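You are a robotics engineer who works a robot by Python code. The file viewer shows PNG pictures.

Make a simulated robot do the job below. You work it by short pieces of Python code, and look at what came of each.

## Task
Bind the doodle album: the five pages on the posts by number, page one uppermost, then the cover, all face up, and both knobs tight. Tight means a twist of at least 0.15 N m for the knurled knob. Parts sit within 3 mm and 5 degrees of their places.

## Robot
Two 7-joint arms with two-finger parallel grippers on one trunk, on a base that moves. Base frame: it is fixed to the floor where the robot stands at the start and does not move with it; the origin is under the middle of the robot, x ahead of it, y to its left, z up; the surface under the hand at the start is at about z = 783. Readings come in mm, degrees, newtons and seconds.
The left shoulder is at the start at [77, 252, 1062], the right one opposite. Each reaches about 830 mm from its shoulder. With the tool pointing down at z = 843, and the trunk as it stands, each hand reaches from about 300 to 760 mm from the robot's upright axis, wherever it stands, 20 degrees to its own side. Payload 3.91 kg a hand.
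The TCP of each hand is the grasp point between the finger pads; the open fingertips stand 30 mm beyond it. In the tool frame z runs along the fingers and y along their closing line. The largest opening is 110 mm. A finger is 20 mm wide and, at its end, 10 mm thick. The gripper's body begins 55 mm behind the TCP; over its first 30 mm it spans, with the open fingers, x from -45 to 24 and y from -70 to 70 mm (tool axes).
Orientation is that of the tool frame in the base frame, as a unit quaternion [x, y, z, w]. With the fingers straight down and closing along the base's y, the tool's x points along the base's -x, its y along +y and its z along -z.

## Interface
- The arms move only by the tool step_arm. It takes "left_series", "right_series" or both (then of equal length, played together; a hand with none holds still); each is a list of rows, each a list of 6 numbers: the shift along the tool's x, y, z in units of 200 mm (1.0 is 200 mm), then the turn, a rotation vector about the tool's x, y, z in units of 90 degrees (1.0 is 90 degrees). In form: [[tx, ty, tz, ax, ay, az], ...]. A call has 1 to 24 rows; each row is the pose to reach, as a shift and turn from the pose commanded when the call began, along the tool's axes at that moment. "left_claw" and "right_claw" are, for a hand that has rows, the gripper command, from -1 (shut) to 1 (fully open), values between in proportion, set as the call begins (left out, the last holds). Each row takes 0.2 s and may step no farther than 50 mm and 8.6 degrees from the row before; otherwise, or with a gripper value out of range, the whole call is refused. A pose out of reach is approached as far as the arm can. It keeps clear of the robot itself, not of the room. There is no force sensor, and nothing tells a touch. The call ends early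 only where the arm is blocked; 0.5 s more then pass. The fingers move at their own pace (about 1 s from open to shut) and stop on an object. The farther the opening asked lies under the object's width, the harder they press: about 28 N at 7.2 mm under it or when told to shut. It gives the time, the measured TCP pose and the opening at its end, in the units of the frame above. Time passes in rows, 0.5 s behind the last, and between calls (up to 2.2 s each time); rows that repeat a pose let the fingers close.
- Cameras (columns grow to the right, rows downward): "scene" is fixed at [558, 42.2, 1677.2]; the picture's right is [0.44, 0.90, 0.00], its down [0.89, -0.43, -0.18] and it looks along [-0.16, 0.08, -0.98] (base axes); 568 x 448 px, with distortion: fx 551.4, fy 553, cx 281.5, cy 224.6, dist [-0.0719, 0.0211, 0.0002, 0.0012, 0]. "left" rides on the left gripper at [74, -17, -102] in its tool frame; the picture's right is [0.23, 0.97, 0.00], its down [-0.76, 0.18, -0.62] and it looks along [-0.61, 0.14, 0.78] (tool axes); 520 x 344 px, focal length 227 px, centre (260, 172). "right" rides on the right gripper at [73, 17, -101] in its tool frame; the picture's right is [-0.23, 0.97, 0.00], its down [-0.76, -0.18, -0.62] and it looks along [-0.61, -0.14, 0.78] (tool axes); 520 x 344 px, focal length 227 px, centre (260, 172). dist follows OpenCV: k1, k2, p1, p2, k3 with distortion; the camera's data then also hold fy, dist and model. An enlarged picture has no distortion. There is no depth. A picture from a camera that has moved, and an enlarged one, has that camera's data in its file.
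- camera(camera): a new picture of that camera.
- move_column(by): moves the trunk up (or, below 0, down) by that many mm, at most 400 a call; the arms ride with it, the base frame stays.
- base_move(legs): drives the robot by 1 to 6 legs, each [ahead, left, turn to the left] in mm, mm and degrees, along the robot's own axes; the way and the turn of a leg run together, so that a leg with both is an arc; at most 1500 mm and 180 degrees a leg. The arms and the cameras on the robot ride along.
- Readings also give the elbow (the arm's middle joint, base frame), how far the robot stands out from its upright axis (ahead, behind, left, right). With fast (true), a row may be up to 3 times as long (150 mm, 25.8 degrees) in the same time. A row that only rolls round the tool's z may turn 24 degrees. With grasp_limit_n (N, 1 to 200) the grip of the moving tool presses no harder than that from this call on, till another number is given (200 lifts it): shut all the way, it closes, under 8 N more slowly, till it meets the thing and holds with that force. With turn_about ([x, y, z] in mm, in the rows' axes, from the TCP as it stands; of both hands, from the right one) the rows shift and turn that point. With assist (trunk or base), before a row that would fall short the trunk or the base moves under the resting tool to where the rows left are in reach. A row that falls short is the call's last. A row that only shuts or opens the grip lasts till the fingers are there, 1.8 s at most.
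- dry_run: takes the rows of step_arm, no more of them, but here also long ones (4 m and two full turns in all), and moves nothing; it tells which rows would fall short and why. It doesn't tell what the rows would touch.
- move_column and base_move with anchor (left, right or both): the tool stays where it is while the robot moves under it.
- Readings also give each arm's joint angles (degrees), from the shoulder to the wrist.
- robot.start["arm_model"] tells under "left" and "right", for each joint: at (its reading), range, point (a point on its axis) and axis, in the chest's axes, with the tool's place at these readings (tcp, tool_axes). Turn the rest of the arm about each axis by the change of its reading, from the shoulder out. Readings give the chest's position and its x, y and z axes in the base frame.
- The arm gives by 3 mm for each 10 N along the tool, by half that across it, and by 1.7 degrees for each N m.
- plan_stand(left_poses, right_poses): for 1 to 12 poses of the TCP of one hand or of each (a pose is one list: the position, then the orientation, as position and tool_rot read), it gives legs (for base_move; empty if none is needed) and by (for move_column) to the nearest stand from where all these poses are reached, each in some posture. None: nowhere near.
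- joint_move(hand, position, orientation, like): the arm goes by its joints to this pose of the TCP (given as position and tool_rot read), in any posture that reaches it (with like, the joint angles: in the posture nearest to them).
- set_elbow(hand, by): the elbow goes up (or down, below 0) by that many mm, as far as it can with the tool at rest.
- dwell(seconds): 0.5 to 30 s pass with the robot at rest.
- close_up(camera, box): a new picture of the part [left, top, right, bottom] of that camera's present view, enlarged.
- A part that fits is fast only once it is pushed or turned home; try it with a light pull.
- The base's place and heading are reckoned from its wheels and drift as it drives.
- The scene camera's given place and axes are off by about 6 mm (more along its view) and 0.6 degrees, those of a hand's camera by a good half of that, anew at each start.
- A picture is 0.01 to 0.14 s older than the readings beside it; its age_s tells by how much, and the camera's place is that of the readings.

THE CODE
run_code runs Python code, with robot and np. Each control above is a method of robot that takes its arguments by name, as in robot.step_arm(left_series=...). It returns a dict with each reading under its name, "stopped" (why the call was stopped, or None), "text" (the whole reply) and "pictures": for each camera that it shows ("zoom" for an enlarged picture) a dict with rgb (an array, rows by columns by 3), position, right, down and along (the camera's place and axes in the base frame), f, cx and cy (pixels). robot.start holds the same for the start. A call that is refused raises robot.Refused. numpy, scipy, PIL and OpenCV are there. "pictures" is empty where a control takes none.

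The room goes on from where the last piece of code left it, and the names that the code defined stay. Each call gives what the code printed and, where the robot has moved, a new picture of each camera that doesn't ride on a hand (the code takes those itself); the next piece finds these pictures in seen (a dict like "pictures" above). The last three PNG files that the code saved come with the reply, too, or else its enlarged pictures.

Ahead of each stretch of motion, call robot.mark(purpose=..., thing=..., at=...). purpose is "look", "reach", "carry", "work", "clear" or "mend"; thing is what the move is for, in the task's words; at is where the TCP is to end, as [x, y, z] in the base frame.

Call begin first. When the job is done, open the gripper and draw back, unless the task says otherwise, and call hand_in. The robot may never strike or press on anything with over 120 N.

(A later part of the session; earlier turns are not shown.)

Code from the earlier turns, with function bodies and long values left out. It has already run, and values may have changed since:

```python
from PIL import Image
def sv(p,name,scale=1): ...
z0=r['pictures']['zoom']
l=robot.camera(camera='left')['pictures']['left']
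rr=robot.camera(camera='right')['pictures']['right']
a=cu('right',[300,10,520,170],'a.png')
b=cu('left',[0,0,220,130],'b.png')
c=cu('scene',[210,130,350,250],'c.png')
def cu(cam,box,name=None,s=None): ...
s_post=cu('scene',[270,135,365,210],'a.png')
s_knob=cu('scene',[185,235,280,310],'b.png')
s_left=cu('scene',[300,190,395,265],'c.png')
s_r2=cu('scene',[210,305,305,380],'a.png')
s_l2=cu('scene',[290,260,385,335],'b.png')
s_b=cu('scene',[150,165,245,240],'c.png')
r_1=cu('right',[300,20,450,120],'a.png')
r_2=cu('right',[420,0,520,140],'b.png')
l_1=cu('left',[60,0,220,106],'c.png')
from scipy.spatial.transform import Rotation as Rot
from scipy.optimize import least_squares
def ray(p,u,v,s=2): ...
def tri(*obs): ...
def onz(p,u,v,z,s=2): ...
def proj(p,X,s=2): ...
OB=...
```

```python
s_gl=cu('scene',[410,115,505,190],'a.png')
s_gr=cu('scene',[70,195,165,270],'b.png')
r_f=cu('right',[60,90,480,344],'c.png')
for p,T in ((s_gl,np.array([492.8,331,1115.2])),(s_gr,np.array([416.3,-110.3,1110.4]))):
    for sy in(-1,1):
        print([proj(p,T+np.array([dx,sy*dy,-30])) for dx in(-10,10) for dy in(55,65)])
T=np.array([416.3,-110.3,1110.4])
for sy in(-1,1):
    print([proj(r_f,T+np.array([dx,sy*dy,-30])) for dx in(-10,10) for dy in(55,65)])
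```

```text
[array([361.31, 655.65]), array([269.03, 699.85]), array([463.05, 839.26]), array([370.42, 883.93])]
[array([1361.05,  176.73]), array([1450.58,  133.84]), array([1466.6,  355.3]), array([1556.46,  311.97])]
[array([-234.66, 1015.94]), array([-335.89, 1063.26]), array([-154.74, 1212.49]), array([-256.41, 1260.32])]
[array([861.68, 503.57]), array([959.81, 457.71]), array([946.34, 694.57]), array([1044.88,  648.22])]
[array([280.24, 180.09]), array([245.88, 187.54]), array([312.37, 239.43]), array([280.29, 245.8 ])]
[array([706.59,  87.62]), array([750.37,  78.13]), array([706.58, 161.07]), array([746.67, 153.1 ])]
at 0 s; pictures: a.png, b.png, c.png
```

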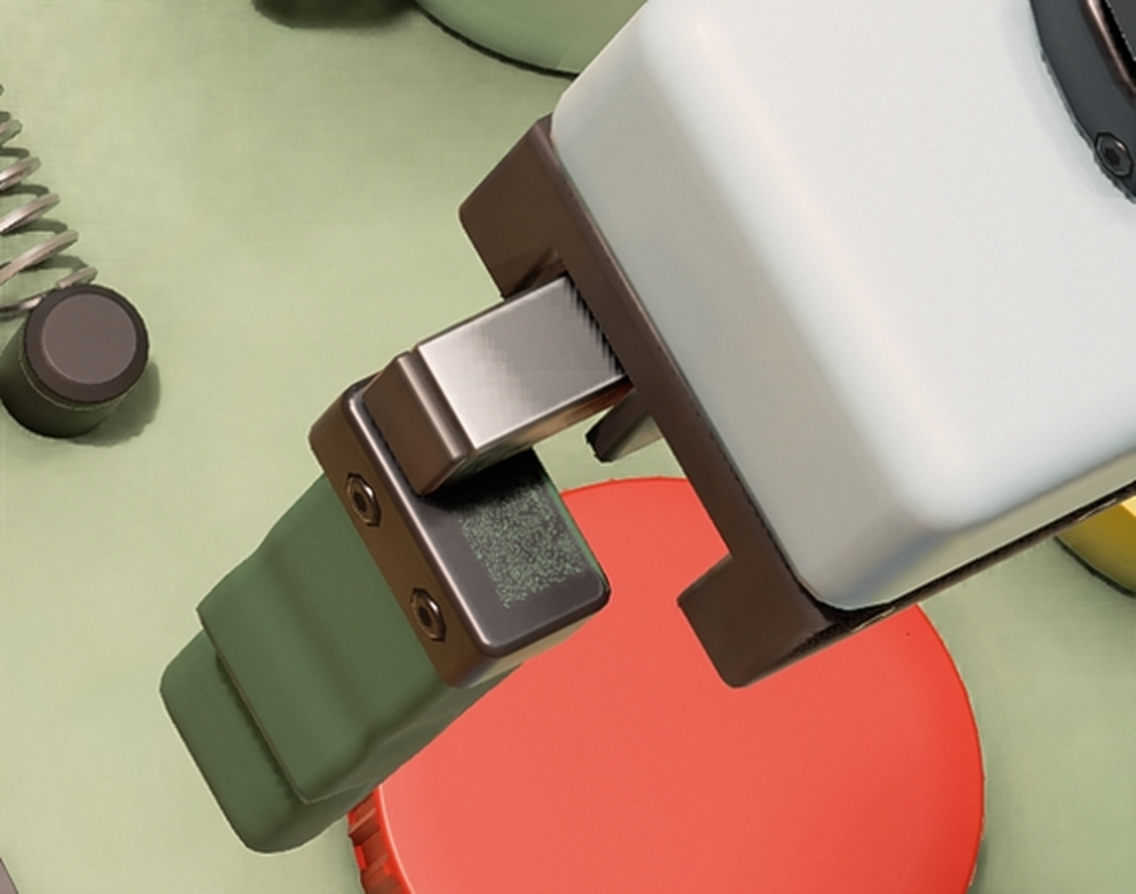

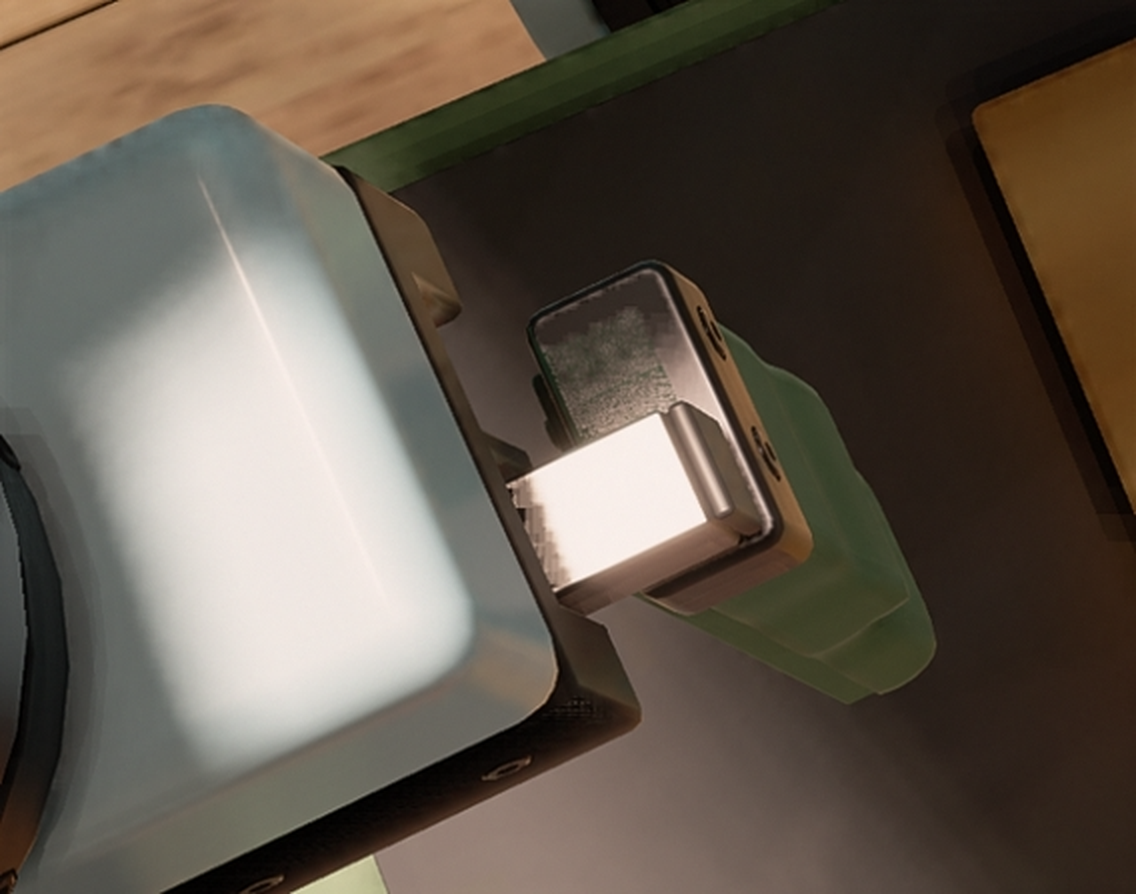

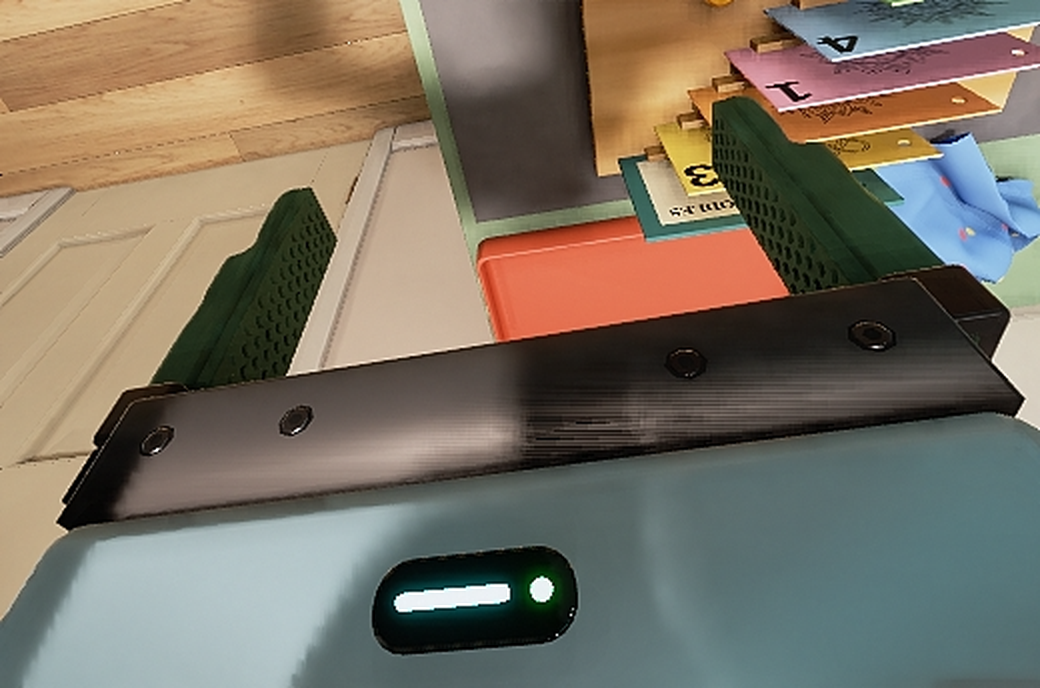

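```python
st=robot.start
def pose(r,h='right'): return np.array(r[h+'_position'],float),Rot.from_quat(r[h+'_tool_rot'])
def tag(p,cam,r=None):
    p['cam']=cam
    if cam!='scene': p['tool']=pose(r,cam)
    return p
for p in (s_post,s_knob,s_left,s_r2,s_l2,s_b,s_gl,s_gr,z0,c): tag(p,'scene')
for p in (r_1,r_2,r_f,rr,a): tag(p,'right',st)
for p in (l_1,l,b): tag(p,'left',st)
CAL={'scene':np.zeros(6),'right':np.zeros(6),'left':np.zeros(6)}
def corr(p,cal=None):
    e=(cal or CAL)[p['cam']]
    M=np.stack([p['right'],p['down'],p['along']],1)
    U,_,Vt=np.linalg.svd(M);M=U@Vt
    M2=M@Rot.from_rotvec(np.radians(e[3:6])).as_matrix()
    q=dict(p);q['position']=np.array(p['position'])+M@e[:3];q['right'],q['down'],q['along']=M2.T
    return q
OB['board_FL']=[(l_1,941,678)]
OB['board_FR']=[(s_r2,160,849),(r_f,597,175)]
OB['c_TRf']=[(s_r2,146,763),(r_f,645,237)]
del OB['board_FL']
OB['base_FL']=[(s_post,843,843),(r_2,845,55)]
OB['y_TR']=[(s_r2,314,458),(r_f,688,194)]
OB['c_BRf']=[(s_r2,232,688),(r_f,619,158)]
KN=[(s_gl,214,771,np.array([492.8,331-64,1115.2-30]),2.5),(s_gr,850,703,np.array([416.3+9,-110.3+55,1110.4-30]),2.0)]
def BA(OB,KN=(),extra=None,sig=1.5,verbose=True):
    keys=list(OB);X0=np.array([tri(*[(corr(p),u,v) for p,u,v in OB[k]])[0] for k in keys])
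    cams=['scene','right','left']
    pri=np.array([4,4,7,.4,.4,.4]+[2.2,2.2,3,.25,.25,.25]*2)
    def f(x):
        cal={cn:x[6*i:6*i+6] for i,cn in enumerate(cams)};P=dict(zip(keys,x[18:].reshape(-1,3)));res=[x[:18]/pri]
        cache={}
        def C(p):
            if id(p) not in cache: cache[id(p)]=corr(p,cal)
            return cache[id(p)]
        for k in keys:
            for p,u,v in OB[k]:
                dist=np.linalg.norm(P[k]-p['position'])
                mm=dist/p['f']/2
                res.append((proj(C(p),P[k])-[u,v])*mm/np.hypot(sig*mm,0.15 if p['cam']=='scene' else 0.35))
        for p,u,v,X,s in KN:
            res.append((proj(C(p),X)-[u,v])*np.linalg.norm(X-p['position'])/p['f']/2/s)
        if extra: res.append(np.array(extra(P)))
        return np.concatenate(res)
    x0=np.concatenate([np.concatenate([CAL[cn] for cn in cams]),X0.ravel()])
    s=least_squares(f,x0,loss='soft_l1',x_scale='jac')
    for i,cn in enumerate(cams): CAL[cn]=s.x[6*i:6*i+6].copy()
    P=dict(zip(keys,s.x[18:].reshape(-1,3)))
    cov=np.linalg.inv(s.jac.T@s.jac);sd=np.sqrt(np.diag(cov))
    if verbose:
        print(CAL,'cost',s.cost)
        for i,k in enumerate(keys): print(k,P[k],'sd',sd[18+3*i:21+3*i],'res',np.array([np.linalg.norm(proj(corr(p),P[k])-[u,v])*np.linalg.norm(P[k]-p['position'])/p['f']/2 for p,u,v in OB[k]]))
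    return P
def extra(P):
    r=[]
    for grp in (['g_TR','b_TR','p_TR','y_TR','g_TL','b_TL','p_TL','o_TL','y_TL'],['g_BRback','b_BRback','p_BRback','g_BLback','board_FR','c_BRf'],['knobA','knobB'],['base_FR','base_FL'],['c_TRf','c_TLf']):
        z=np.array([P[k][2] for k in grp]);r+=list((z-z.mean())/0.4)
    return r
P=BA(OB,KN,extra)
# rail of the gripper in the tool frame
T,Rr=r_f['tool']
for uv in((135,398),(918,278),(58,522),(1025,400)):
    o,d=ray(corr(r_f),*uv);o=Rr.inv().apply(o-T);d=Rr.inv().apply(d);print(o+d*(24-o[0])/d[0])
```

```text
{'scene': array([ 6.58, -0.57,  3.24, -0.06,  0.31,  0.45]), 'right': array([ -3.02,   1.11, -12.71,  -0.09,  -0.09,   0.06]), 'left': array([ 0.08, -0.72,  0.68, -0.17,  0.17, -0.06])} cost 27.15287216320361
g_TR [462.19  90.87 906.15] sd [1.56 1.72 3.78] res [0.11 0.47]
b_TR [485.76  64.11 906.06] sd [1.56 1.8  3.78] res [0.02 0.09]
p_TR [509.52  37.43 906.08] sd [1.61 1.91 3.78] res [0.06 0.27]
g_TL [468.51 245.91 906.04] sd [1.63 1.87 3.79] res [0.17 0.77]
b_TL [492.21 219.3  906.  ] sd [1.61 1.79 3.78] res [0.15 0.53]
p_TL [516.   192.55 906.04] sd [1.63 1.74 3.79] res [0.14 0.4  0.12]
o_TL [539.65 165.72 905.94] sd [1.68 1.72 3.78] res [0.07 0.32 0.21]
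y_TL [563.37 139.08 905.91] sd [1.76 1.74 3.79] res [0.02 0.17 0.24]
c_TLf [585.5  116.3  915.02] sd [1.83 1.76 3.8 ] res [0.08 0.26]
g_BRback [462.67  90.07 805.53] sd [1.77 1.9  4.79] res [0.1 0.5]
b_BRback [486.26  63.48 805.39] sd [1.78 1.97 4.79] res [0.03 0.11]
p_BRback [510.24  36.98 805.39] sd [1.83 2.07 4.79] res [0.08 0.34]
g_BLback [469.2  245.09 805.38] sd [1.84 2.11 4.8 ] res [0.24 2.03]
knobA [433.62  -9.27 816.27] sd [1.8  2.22 4.77] res [0.06 0.25]
knobB [460.72  32.84 816.22] sd [1.76 2.04 4.75] res [0.02 0.1 ]
peg [416.46 -13.57 810.15] sd [1.85 2.25 5.05] res [0.09 0.33]
base_FR [428.59  58.33 807.52] sd [1.79 1.95 4.79] res [0.06 0.21]
guide_FR [434.78  51.45 807.65] sd [1.78 1.98 4.91] res [0.09 0.3 ]
g_holeU [468.36 233.54 886.16] sd [1.66 1.86 4.11] res [0.18 0.78]
g_holeL [468.14 233.28 821.91] sd [1.79 2.01 4.68] res [0.35 0.63 1.  ]
b_holeU [492.03 207.07 886.8 ] sd [1.7  1.81 4.02] res [0.48 1.1  1.37]
b_holeL [492.13 206.53 820.68] sd [1.78 1.93 4.79] res [0.11 0.42]
board_FR [592.45 -63.74 805.32] sd [2.18 2.64 4.8 ] res [0.05 3.11]
c_TRf [579.12 -46.95 914.89] sd [1.86 2.39 3.82] res [0.02 0.9 ]
base_FL [435.8  219.9  807.54] sd [1.81 2.02 4.79] res [0.19 0.91]
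y_TR [557.02 -16.13 905.99] sd [1.77 2.2  3.79] res [0.03 0.71]
c_BRf [578.31 -46.68 805.39] sd [2.1  2.53 4.8 ] res [0.04 1.32]
[ 24.   -51.81 -57.64]
[ 24.    55.93 -58.81]
[ 24.   -51.84 -76.48]
[ 24.    55.66 -76.75]
at 0 s; pictures: none, as the robot has not moved
```

```python
s_h1=tag(cu('scene',[0,130,200,330],'a.png'),'scene')
s_h2=tag(cu('scene',[400,0,568,200],'b.png'),'scene')
from PIL import ImageDraw
def overlay(p,pts,name,s=2,lines=(),col=(255,0,0),raw=False):
    im=Image.fromarray(np.asarray(p['rgb']).astype(np.uint8));im=im.resize((im.width*s,im.height*s),Image.LANCZOS);d=ImageDraw.Draw(im)
    q=p if raw else corr(p)
    for X in pts:
        u,v=proj(q,X,s);d.line([u-5,v,u+5,v],fill=col);d.line([u,v-5,u,v+5],fill=col)
    for L in lines:
        d.line([tuple(proj(q,X,s)) for X in L],fill=col)
    im.save(name)
def box_lines(T,R,x0,x1,y0,y1,z):
    return [T+R.apply(np.array([[x0,y0,z],[x1,y0,z],[x1,y1,z],[x0,y1,z],[x0,y0,z]],float))]
T,R=pose(st,'right');overlay(s_h1,[T+R.apply([73,17,-101])]+[T+R.apply([x,0,-100]) for x in(-45,-60,-75)],'a.png',lines=box_lines(T,R,-45,24,-54,54,-85))
T,R=pose(st,'left');overlay(s_h2,[T+R.apply([74,-17,-102])]+[T+R.apply([x,0,-100]) for x in(-45,-60,-75)],'b.png',lines=box_lines(T,R,-45,24,-54,54,-85))
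```

```text
at 0 s; pictures: a.png, b.png
```

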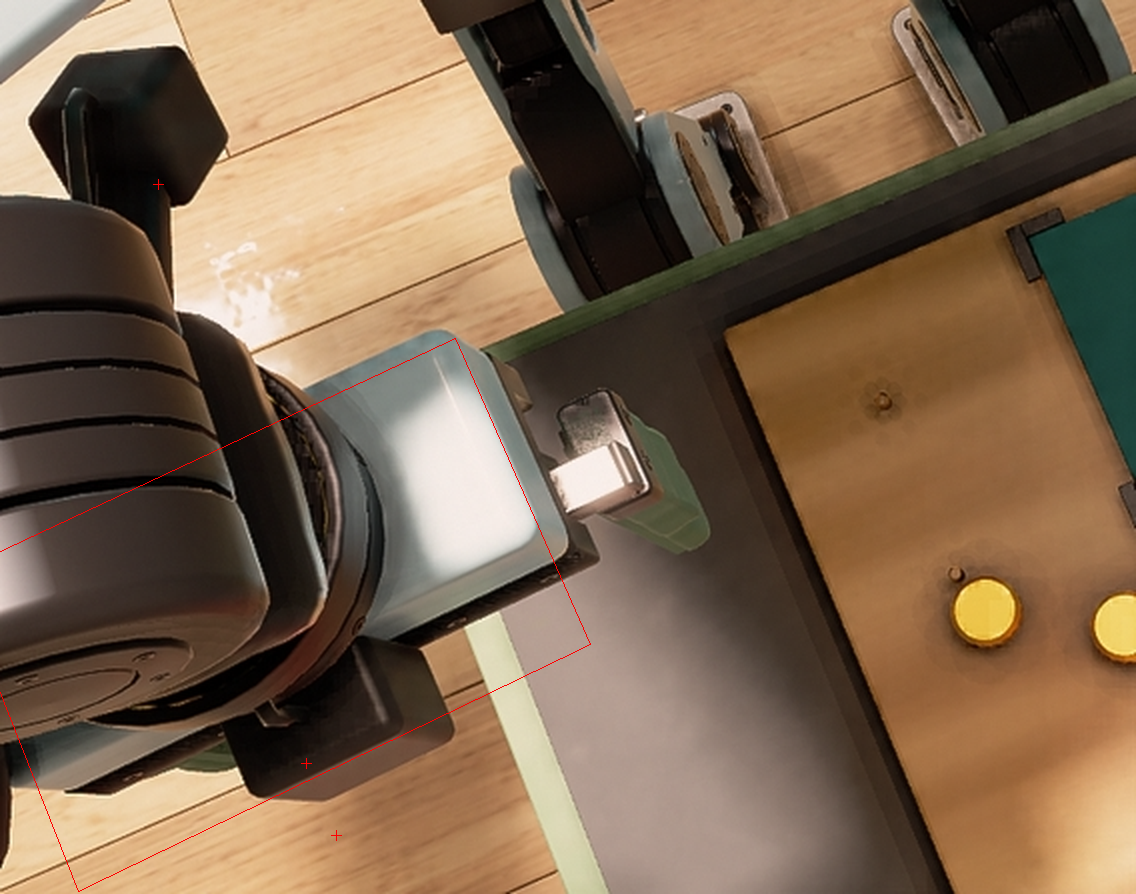

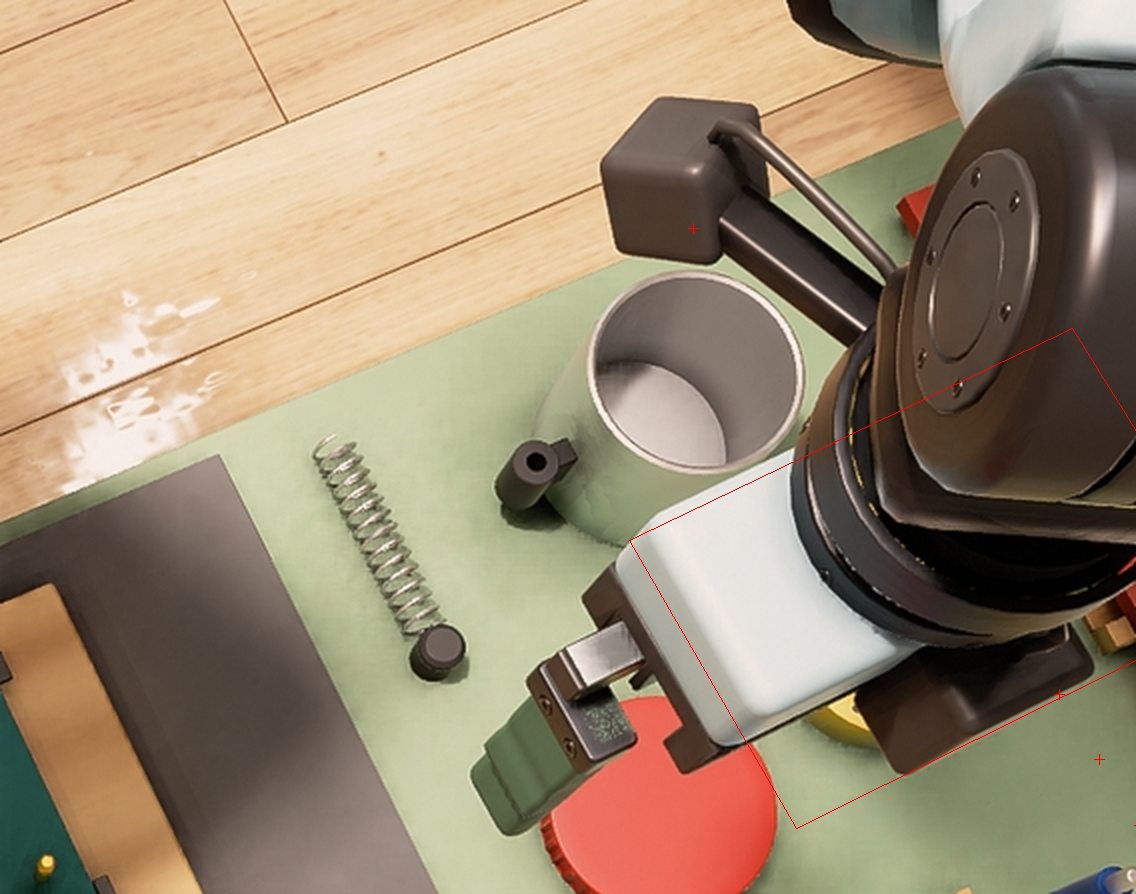

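```python
from scipy.spatial.transform import Slerp
LAST=dict(st)
def cur(h='right'): return pose(LAST,h)
def rows_from(poses,T0,R0):
    return [list(map(float,np.r_[R0.inv().apply(T-T0)/200,(R0.inv()*R).as_rotvec(degrees=True)/90])) for T,R in poses]
def dense(wps,T0,R0,blend=0):
    # polyline through waypoints, in units of the row limits, corners rounded by blend
    Ts=[T0]+[np.array(w[0],float) for w in wps];Rs=[R0]+[w[1] for w in wps]
    d=[max(np.linalg.norm(Ts[i+1]-Ts[i])/50,np.degrees((Rs[i].inv()*Rs[i+1]).magnitude())/8.6,1e-4) for i in range(len(wps))]
    s=np.r_[0,np.cumsum(d)];sl=Slerp(s,Rot.concatenate(Rs));Ts=np.array(Ts)
    def at(t):
        w=min(blend,t,s[-1]-t)
        tt=np.clip(t+np.linspace(-w,w,9),0,s[-1])
        T=np.stack([np.interp(tt,s,Ts[:,k]) for k in range(3)],1).mean(0)
        return T,sl(tt).mean()
    return at,s[-1]
def plan(wps,h='right',speed=0.8,blend=0,n=None,start=None,ramp=0.25):
    T0,R0=start or cur(h);at,L=dense(wps,T0,R0,blend)
    n=n or max(2,int(np.ceil(L/speed/(1-ramp))))
    t=np.linspace(0,1,401);v=np.minimum(1,np.minimum(t,1-t)/ramp+0.02);S=np.r_[0,np.cumsum((v[1:]+v[:-1])/2)];S/=S[-1]
    return [at(L*np.interp(i/n,t,S)) for i in range(1,n+1)]
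def show(r,h='right'):
    T,R=pose(r,h);print('t',r['time'],'stopped',r['stopped'],h,T,'z',R.apply([0,0,1]).round(3).tolist(),'x',R.apply([1,0,0]).round(3).tolist(),'open',r[h+'_opening'],'j',r[h+'_joint angles'],'elbow',r[h+'_elbow'])
def claw(mm): return float(mm/55-1)
def run(poses,h='right',opening=None,**kw):
    global LAST
    T0,R0=cur(h);a={h+'_series':rows_from(poses,T0,R0)}
    if opening is not None: a[h+'_claw']=claw(opening)
    r=robot.step_arm(**a,**kw);LAST=r;show(r,h)
    T,R=cur(h);print('  err',T-poses[-1][0],(R*poses[-1][1].inv()).as_rotvec(degrees=True))
    return r
def dry(poses,h='right'):
    T0,R0=cur(h);print(robot.dry_run(**{h+'_series':rows_from(poses,T0,R0)})['text'])
def shot(cam,box=None,name=None,s=2):
    p=robot.camera(camera=cam)['pictures'][cam] if box is None else robot.close_up(camera=cam,box=[int(round(x)) for x in box])['pictures']['zoom']
    p=tag(p,cam,LAST)
    if name: sv(p,name,s)
    return p
ang=np.radians(-2.33);U=np.array([np.cos(ang),np.sin(ang),0]);V=np.array([-np.sin(ang),np.cos(ang),0]);Z=np.array([0,0,1.])
def frame(x,z):
    z=z/np.linalg.norm(z);x=x-z*(x@z);x/=np.linalg.norm(x);return Rot.from_matrix(np.stack([x,np.cross(z,x),z],1))
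R_rack=frame(Z,V)
def R_place(t): return frame(U,V*np.cos(np.radians(t))-Z*np.sin(np.radians(t)))
E5=np.array([533.3,10.7,870])
pre=E5-V*90
wp=[(pre,R_rack),(E5-V*10,R_rack),(E5-V*10+Z*120,R_rack),(np.array([395,50,930.]),R_place(11)),(np.array([395,50,852.]),R_place(11))]
dry(wp)
print(robot.plan_stand(right_poses=[list(map(float,np.r_[T,R.as_quat()])) for T,R in wp])['text'])
```

```text
right hand would fall short: row 4, 5 (row 4: joint 5, 7 at its end (1 is at the shoulder); short by 22.0 mm and 39.0 degrees; another posture of the arm reaches the last pose; with assist the robot looks for a place from which the rows are in reach)
legs: []
by: 0.0
at 0 s; pictures: scene
```

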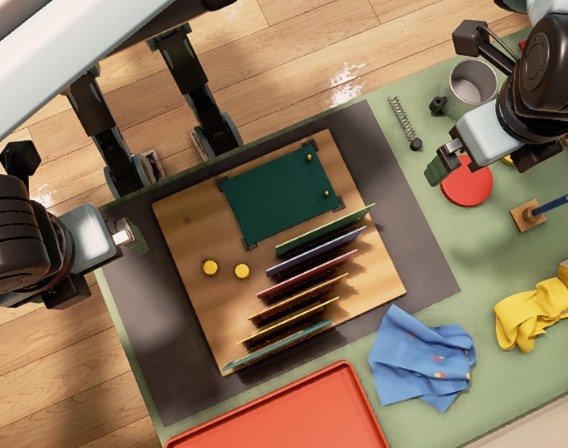

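```python
AM=st['arm_model']
def fk(q,h='right',r=None,full=False):
    r=r or LAST;m=AM[h];R=np.eye(3);t=np.zeros(3);pts=[]
    for i in range(7):
        ax=np.array(m['axis'][i]);ax=ax/np.linalg.norm(ax);p=np.array(m['point'][i]);pts.append(R@p+t)
        Ri=Rot.from_rotvec(ax*np.radians(q[i]-m['at'][i])).as_matrix()
        t=t+R@(p-Ri@p);R=R@Ri
    T=R@np.array(m['tcp'])+t;M=R@np.array(m['tool_axes']).T
    C=np.array(r['chest axes']).T;c=np.array(r['chest position'])
    if full: return [C@p+c for p in pts]
    return C@T+c,Rot.from_matrix(C@M)
print(fk(st['right_joint angles'])[0],fk(st['right_joint angles'])[1].as_quat())
def ik(T,R,q0,h='right',w=0.02,ez=None):
    lim=np.array(AM[h]['range'])
    def f(q):
        t,r=fk(q,h);o=[t-T,(r*R.inv()).as_rotvec(degrees=True)*3,w*(q-q0)]
        if ez is not None:o.append([0.1*(fk(q,h,full=True)[3][2]-ez)])
        return np.concatenate(o)
    s=least_squares(f,np.clip(q0,lim[:,0]+.1,lim[:,1]-.1),bounds=(lim[:,0],lim[:,1]))
    return s.x,np.linalg.norm(s.fun[:6])
rng=np.random.default_rng(0);lim=np.array(AM['right']['range'])
for nm,(T,R) in (('rack',wp[1]),('place',wp[4])):
    print(nm);S=[]
    for i in range(40):
        q,e=ik(T,R,rng.uniform(lim[:,0],lim[:,1]),w=0.001)
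        if e<1:S.append(q)
    for q in sorted(S,key=lambda q:(np.sign(q[5]),q[0])): print(q.round(0),fk(q,full=True)[3].round(0))
```

```text
[ 418.4  -109.42 1109.6 ] [ 0.  1. -0. -0.]
rack
[ -66.  146.   68.   91. -147.  -37.   43.] [ 365. -413. 1009.]
[ -64.  147.   65.   91. -144.  -38.   40.] [ 368. -410. 1018.]
[ 56.  -1.  -9.  91.  87. -79. 115.] [ 238. -239.  770.]
[  57.  -22.   13.   91.   67. -100.  110.] [ 232. -133.  791.]
[  57.  -23.   14.   91.   66. -101.  110.] [ 233. -129.  793.]
[ 66.  22. -39.  91. 116. -52. 109.] [ 274. -359.  814.]
[ 79.  32. -60.  91. 140. -39.  95.] [ 304. -404.  870.]
[ 79.  32. -61.  91. 141. -39.  95.] [ 304. -404.  870.]
[ 113.   34. -110.   91. -150.  -36.   45.] [ 363. -415. 1004.]
[ 120.   31. -122.   91. -135.  -41.   35.] [ 375. -401. 1036.]
[ -66.  146.   68.   91.   33.   37. -137.] [ 365. -413. 1009.]
[ -66.  146.   68.   91.   33.   37. -137.] [ 365. -413. 1009.]
[ -66.  146.   68.   91.   33.   37. -137.] [ 365. -413. 1009.]
[  55.  -15.    5.   91. -106.   93.  -67.] [ 231. -169.  778.]
[ 56.  -1. -10.  91. -92.  78. -65.] [ 238. -241.  770.]
[ 57.   4. -15.  91. -87.  72. -65.] [ 243. -269.  773.]
[ 57.   6. -17.  91. -85.  71. -65.] [ 245. -276.  774.]
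[ 72.  27. -49.  91. -54.  45. -76.] [ 287. -383.  838.]
[ 75.  30. -55.  91. -47.  42. -80.] [ 296. -395.  854.]
[ 76.  30. -55.  91. -46.  41. -81.] [ 297. -396.  856.]
[ 78.  31. -59.  91. -42.  40. -83.] [ 302. -402.  865.]
[ 79.  32. -60.  91. -40.  39. -84.] [ 303. -404.  869.]
[ 83.  34. -67.  91. -31.  36. -91.] [ 313. -412.  888.]
[ 106.   36. -100.   91.   16.   34. -125.] [ 352. -422.  976.]
[ 107.   35. -101.   91.   18.   34. -127.] [ 353. -421.  980.]
[ 107.   35. -101.   91.   18.   34. -127.] [ 354. -421.  980.]
place
[-62. 147.  61. 120. -93. -15.  74.] [ 369. -411. 1028.]
[-62. 147.  61. 120. -93. -15.  74.] [ 369. -411. 1028.]
[  34.  -14.  -13.  120.   61.  -90. -146.] [ 118. -167.  742.]
[  36.   -8.  -17.  120.   65.  -84. -143.] [ 127. -200.  736.]
[ 102.   38. -101.  120.  162.   -2.  172.] [ 339. -432.  961.]
[ 102.   38. -101.  120.  162.   -2.  172.] [ 339. -432.  961.]
[ 102.   38. -101.  120.  164.   -2.  170.] [ 339. -432.  961.]
[ 102.   38. -101.  120.  164.   -2.  170.] [ 339. -432.  961.]
[ 102.   38. -101.  120.  164.   -2.  170.] [ 339. -432.  961.]
[ 114.   35. -114.  120.  -96.  -10.   76.] [ 362. -419. 1009.]
[ 140.   14. -147.  120.  -81.  -44.   78.] [ 396. -316. 1139.]
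[ -66.  145.   66.  120.   84.   10. -104.] [ 361. -419. 1009.]
[ -66.  145.   66.  120.   84.   10. -104.] [ 361. -419. 1009.]
[ -66.  145.   66.  120.   84.   10. -104.] [ 361. -419. 1009.]
[ -62.  147.   61.  120.   87.   15. -106.] [ 369. -411. 1028.]
[ -62.  147.   61.  120.   87.   15. -106.] [ 369. -411. 1028.]
[ -62.  147.   61.  120.   87.   15. -106.] [ 369. -411. 1028.]
[  34.  -14.  -12.  120. -119.   91.   34.] [ 117. -165.  742.]
[  48.   17.  -36.  120. -104.   57.   48.] [ 187. -331.  757.]
[  52.   22.  -42.  120. -101.   49.   50.] [ 207. -360.  774.]
[ 59.  28. -50. 120. -98.  41.  52.] [ 231. -387.  798.]
[ 60.  29. -52. 120. -98.  39.  52.] [ 235. -391.  803.]
[ 65.  32. -57. 120. -96.  34.  53.] [ 250. -404.  820.]
[ 71.  34. -65. 120. -94.  28.  54.] [ 268. -418.  844.]
[ 74.  36. -69. 120. -92.  25.  55.] [ 278. -423.  857.]
[ 80.  37. -75. 120. -90.  20.  55.] [ 291. -429.  877.]
[101.  38. -99. 120. -42.   2.  15.] [ 337. -433.  957.]
[ 103.   38. -102.  120.   15.    2.  -41.] [ 341. -432.  965.]
[ 104.   38. -102.  120.   29.    2.  -54.] [ 342. -431.  967.]
[ 104.   37. -103.  120.   43.    2.  -68.] [ 344. -431.  970.]
[ 106.   37. -105.  120.   61.    3.  -85.] [ 347. -430.  976.]
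at 0 s; pictures: none, as the robot has not moved
```

```python
pre=E5-V*125+Z*15
qp,e=ik(pre,R_rack,np.array([76,30,-55,91,-46,41,-81.]),ez=855);print(qp,e,fk(qp,full=True)[3])
q0=np.array(st['right_joint angles'])
for t in np.linspace(0,1,9):
    q=q0+(qp-q0)*t;T,R=fk(q);print(T.round(0),'tip',(T+R.apply([0,0,30])).round(0),'elbow',fk(q,full=True)[3].round(0))
# the way on, with the elbow kept low
q=qp
for T,R in plan(wp[1:],start=(pre,R_rack),n=14):
    q,e=ik(T,R,q,w=0.05);print(q.round(0),round(e,2),fk(q,full=True)[3].round(0))
```

```text
[ 67.09  39.63 -39.2   94.16 -45.32  55.59 -79.01] 0.003430933020464102 [ 249.82 -449.34  855.36]
[ 418. -109. 1110.] tip [ 418. -109. 1080.] elbow [ 371. -379. 1158.]
[ 424.  -92. 1079.] tip [ 419.  -86. 1050.] elbow [ 378. -388. 1113.]
[ 431.  -78. 1054.] tip [ 422.  -66. 1028.] elbow [ 378. -397. 1068.]
[ 440.  -67. 1033.] tip [ 428.  -50. 1011.] elbow [ 371. -406. 1023.]
[ 453.  -62. 1012.] tip [440. -41. 995.] elbow [ 357. -415.  982.]
[470. -64. 989.] tip [459. -39. 978.] elbow [ 338. -424.  943.]
[490. -73. 961.] tip [481. -45. 955.] elbow [ 313. -432.  909.]
[510. -89. 927.] tip [506. -60. 925.] elbow [ 283. -441.  879.]
[ 528. -114.  885.] tip [529. -84. 885.] elbow [ 250. -449.  855.]
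[ 68.  38. -40.  94. -46.  54. -79.] 0.0 [ 254. -443.  853.]
[ 69.  35. -43.  94. -49.  51. -77.] 0.01 [ 265. -424.  846.]
[ 71.  28. -47.  92. -54.  46. -76.] 0.01 [ 284. -389.  838.]
[ 78.  30. -49.  97. -56.  42. -65.] 0.03 [ 307. -396.  868.]
[ 85.  32. -52. 102. -57.  38. -52.] 0.03 [ 322. -408.  898.]
[ 87.  35. -58. 107. -58.  32. -36.] 0.05 [ 320. -424.  910.]
[ 91.  38. -66. 112. -59.  25. -20.] 0.06 [ 321. -436.  928.]
[ 97.  40. -75. 116. -59.  18.  -4.] 0.07 [ 327. -445.  953.]
[105.  41. -86. 120. -57.  11.  10.] 0.09 [ 335. -449.  984.]
[113.  41. -96. 123. -51.   4.  19.] 0.07 [ 345. -446. 1014.]
[ 117.   39. -103.  125.  -44.   -1.   26.] 0.04 [ 353. -438. 1032.]
[ 112.   38. -103.  124.  -44.   -1.   26.] 0.01 [ 351. -435. 1006.]
[ 104.   38. -100.  121.  -47.    1.   23.] 0.03 [ 341. -434.  969.]
[101.  38. -99. 120. -48.   2.  21.] 0.01 [ 337. -433.  955.]
at 0 s; pictures: none, as the robot has not moved
```

```python
T0,R0=cur()
r=robot.dry_run(right_series=rows_from(wp[:3],T0,R0));print({k:v for k,v in r.items() if k!='pictures'})
pre=E5-V*155+Z*25
qp,e=ik(pre,R_rack,np.array([60,35,-30,91,-55,62,-75.]),ez=830);print(qp,e,fk(qp,full=True)[3])
for t in np.linspace(0,1,11):
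    q=q0+(qp-q0)*t;T,R=fk(q);print(T.round(0),'tips',(T+R.apply([0,65,30])).round(0),(T+R.apply([0,-65,30])).round(0),'elbow',fk(q,full=True)[3].round(0))
s_tab=shot('scene',[60,250,260,448],'a.png')
for uv in((100,300),(160,445)):
    print(onz(corr(tag(dict(seen['scene']),'scene')),uv[0],uv[1],783,s=1))
```

```text
{'stopped': None, 'text': 'every row is in reach', 'every row is in reach': ''}
[ 60.71  35.21 -24.24  94.29 -54.33  65.59 -72.13] 0.0013771518088431783 [ 234.42 -433.52  830.13]
[ 418. -109. 1110.] tips [ 418.  -44. 1080.] [ 418. -174. 1080.] elbow [ 371. -379. 1158.]
[ 424.  -96. 1088.] tips [ 424.  -27. 1068.] [ 416. -155. 1048.] elbow [ 379. -385. 1119.]
[ 429.  -84. 1069.] tips [ 433.  -13. 1060.] [ 413. -136. 1023.] elbow [ 381. -390. 1080.]
[ 436.  -76. 1052.] tips [ 445.   -5. 1053.] [ 409. -119. 1002.] elbow [ 378. -395. 1041.]
[ 446.  -71. 1037.] tips [ 462.   -2. 1045.] [ 408. -105.  986.] elbow [ 371. -400. 1003.]
[ 457.  -71. 1021.] tips [ 482.   -5. 1034.] [409. -93. 973.] elbow [ 358. -406.  967.]
[ 471.  -75. 1003.] tips [ 506.  -15. 1019.] [414. -86. 961.] elbow [ 341. -411.  933.]
[486. -84. 982.] tips [530. -31. 998.] [423. -84. 949.] elbow [ 319. -417.  902.]
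[501. -99. 958.] tips [555. -53. 971.] [435. -87. 934.] elbow [ 294. -422.  874.]
[ 515. -119.  929.] tips [576. -82. 936.] [449. -96. 917.] elbow [ 266. -428.  850.]
[ 527. -144.  895.] tips [ 593. -117.  895.] [ 463. -112.  895.] elbow [ 234. -434.  830.]
[ 398.47 -191.76  783.  ]
[ 642.07 -195.53  783.  ]
at 0 s; pictures: scene, a.png
```

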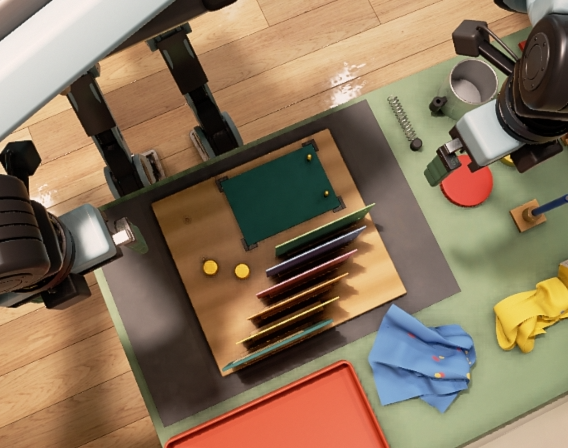

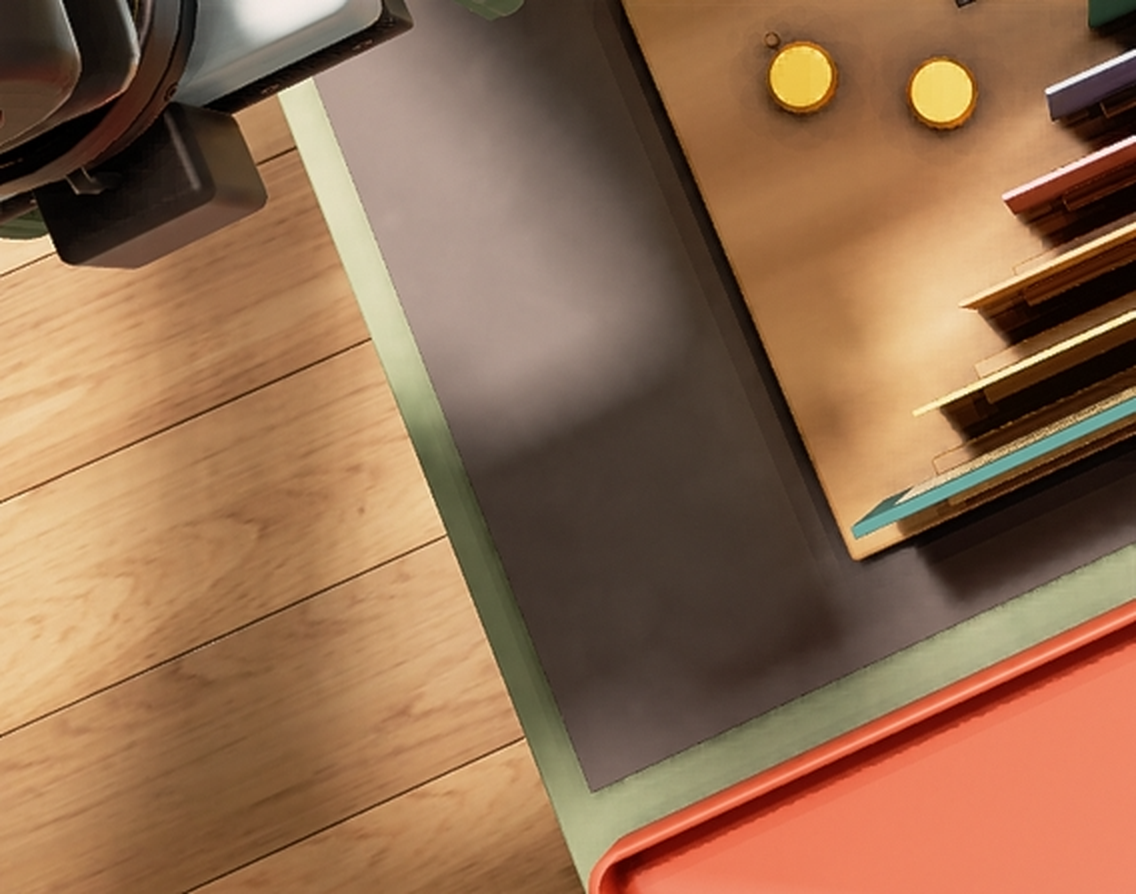

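```python
pre=E5-V*165+Z*28
qp,e=ik(pre,R_rack,qp,ez=830)
robot.mark(purpose='reach',thing='page five',at=[float(x) for x in E5-V*10])
r=robot.joint_move(hand='right',position=[float(x) for x in pre],orientation=[float(x) for x in R_rack.as_quat()],like=[float(x) for x in qp]);LAST=r;show(r);print(r['text'])
v1=shot('right',name='a.png')
dry(wp[1:])
```

```text
t 2.4 stopped None right [ 527.3 -153.9  897.3] z [0.043, 0.999, 0.001] x [-0.001, -0.001, 1.0] open 110.1 j [93.6, 55.3, -78.5, 93.9, -7.5, 49.9, -104.6] elbow [265.6, -507.5, 964.4]
time: 2.4
left_position: [492.9, 331.1, 1115.3]
left_tool_rot: [0.001, 1.0, -0.001, 0.001]
left_opening: 110.0
left_joint angles: [4.1, 136.5, 41.6, 92.3, 129.8, -91.4, 30.6]
left_elbow: [215.5, 466.4, 1276.1]
right_position: [527.3, -153.9, 897.3]
right_tool_rot: [0.51, 0.489, 0.511, -0.489]
right_opening: 110.1
right_joint angles: [93.6, 55.3, -78.5, 93.9, -7.5, 49.9, -104.6]
right_elbow: [265.6, -507.5, 964.4]
trunk travel left (down, up): [-325.0, 189.0]
robot x, y, heading: [-1.0, -2.1, 0.1]
stands out: [597.0, 311.0, 548.0, 581.0]
chest position: [60.5, 0.4, 1073.5]
chest axes: [[0.8459, 0.0, -0.5333], [0.0, 1.0, -0.0001], [0.5333, 0.0001, 0.8459]]
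every row is in reach
at 2 s; pictures: scene, a.png
```

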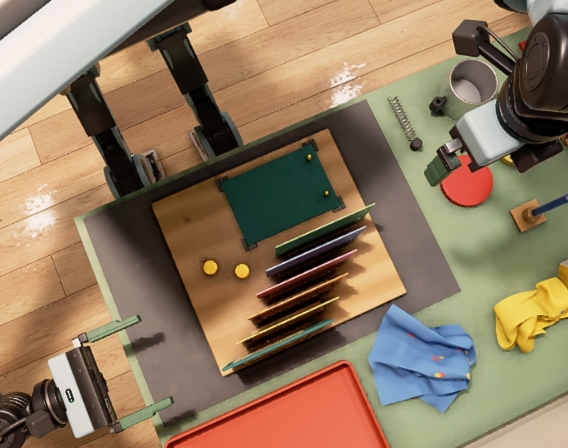

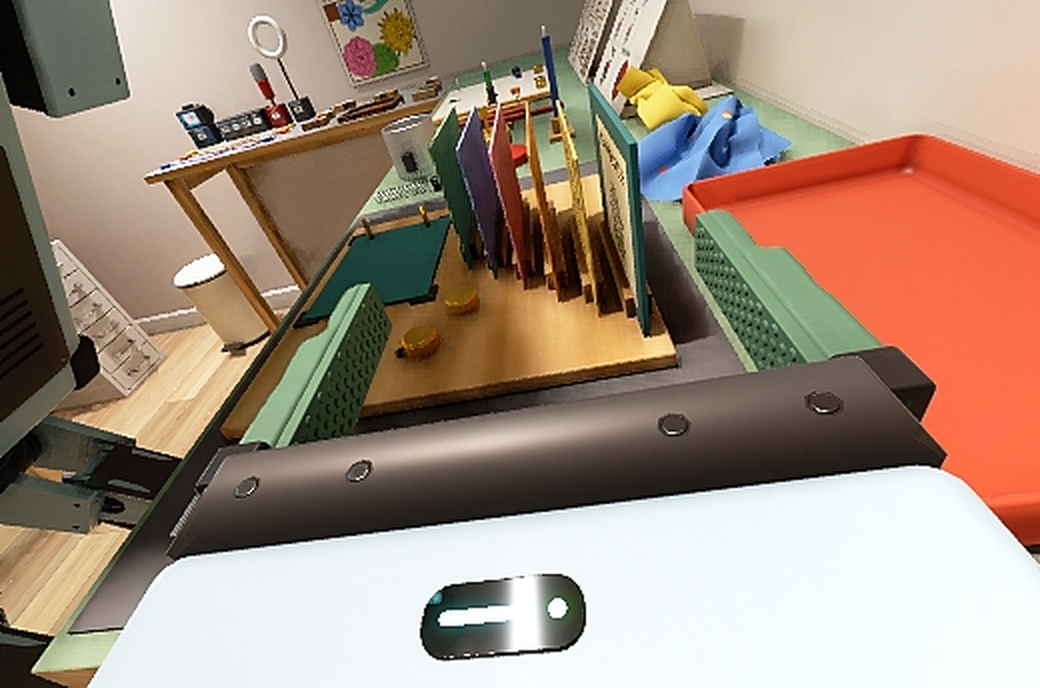

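```python
v1a=shot('right',[155,85,245,145],'a.png')
v1b=shot('right',[205,35,335,121],'b.png')
v1c=shot('right',[190,110,345,212],'c.png')
```

```text
at 2 s; pictures: a.png, b.png, c.png
```

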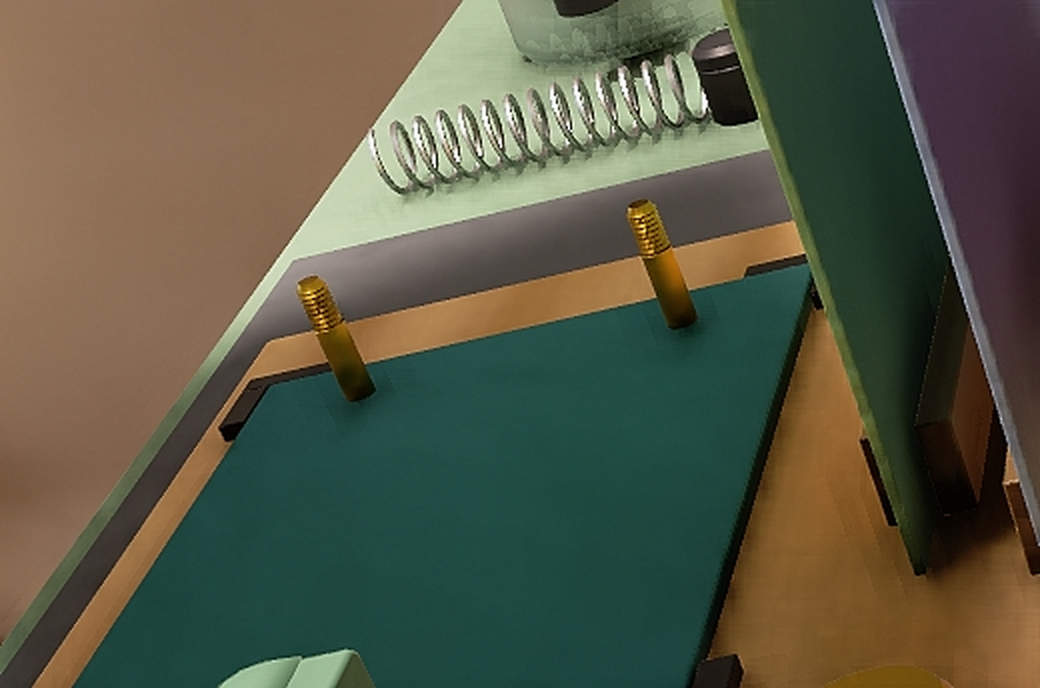

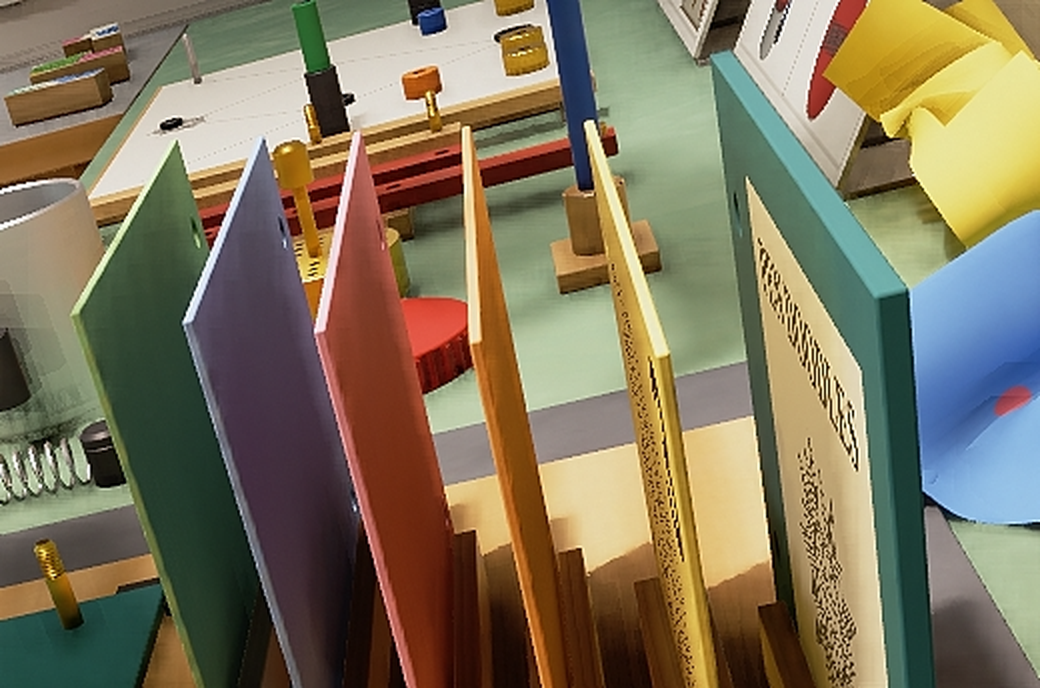

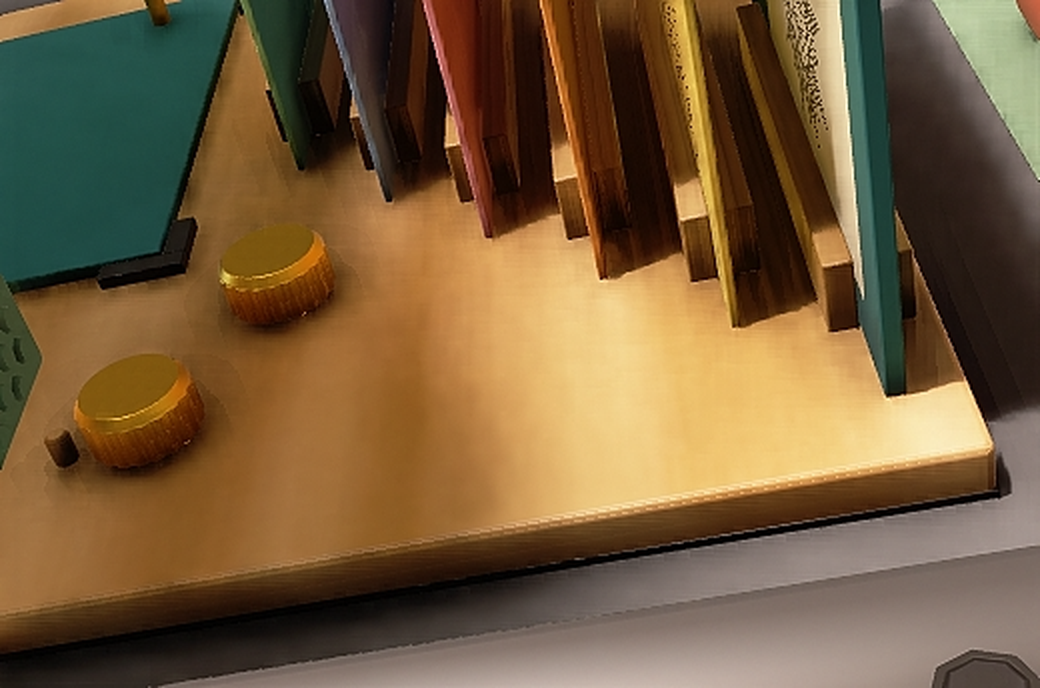

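```python
s1=shot('scene',[40,305,190,440],'a.png')
v1d=shot('right',[150,130,240,190],'b.png')
v1e=shot('right',[330,95,420,155],'c.png')
```

```text
at 2 s; pictures: a.png, b.png, c.png
```

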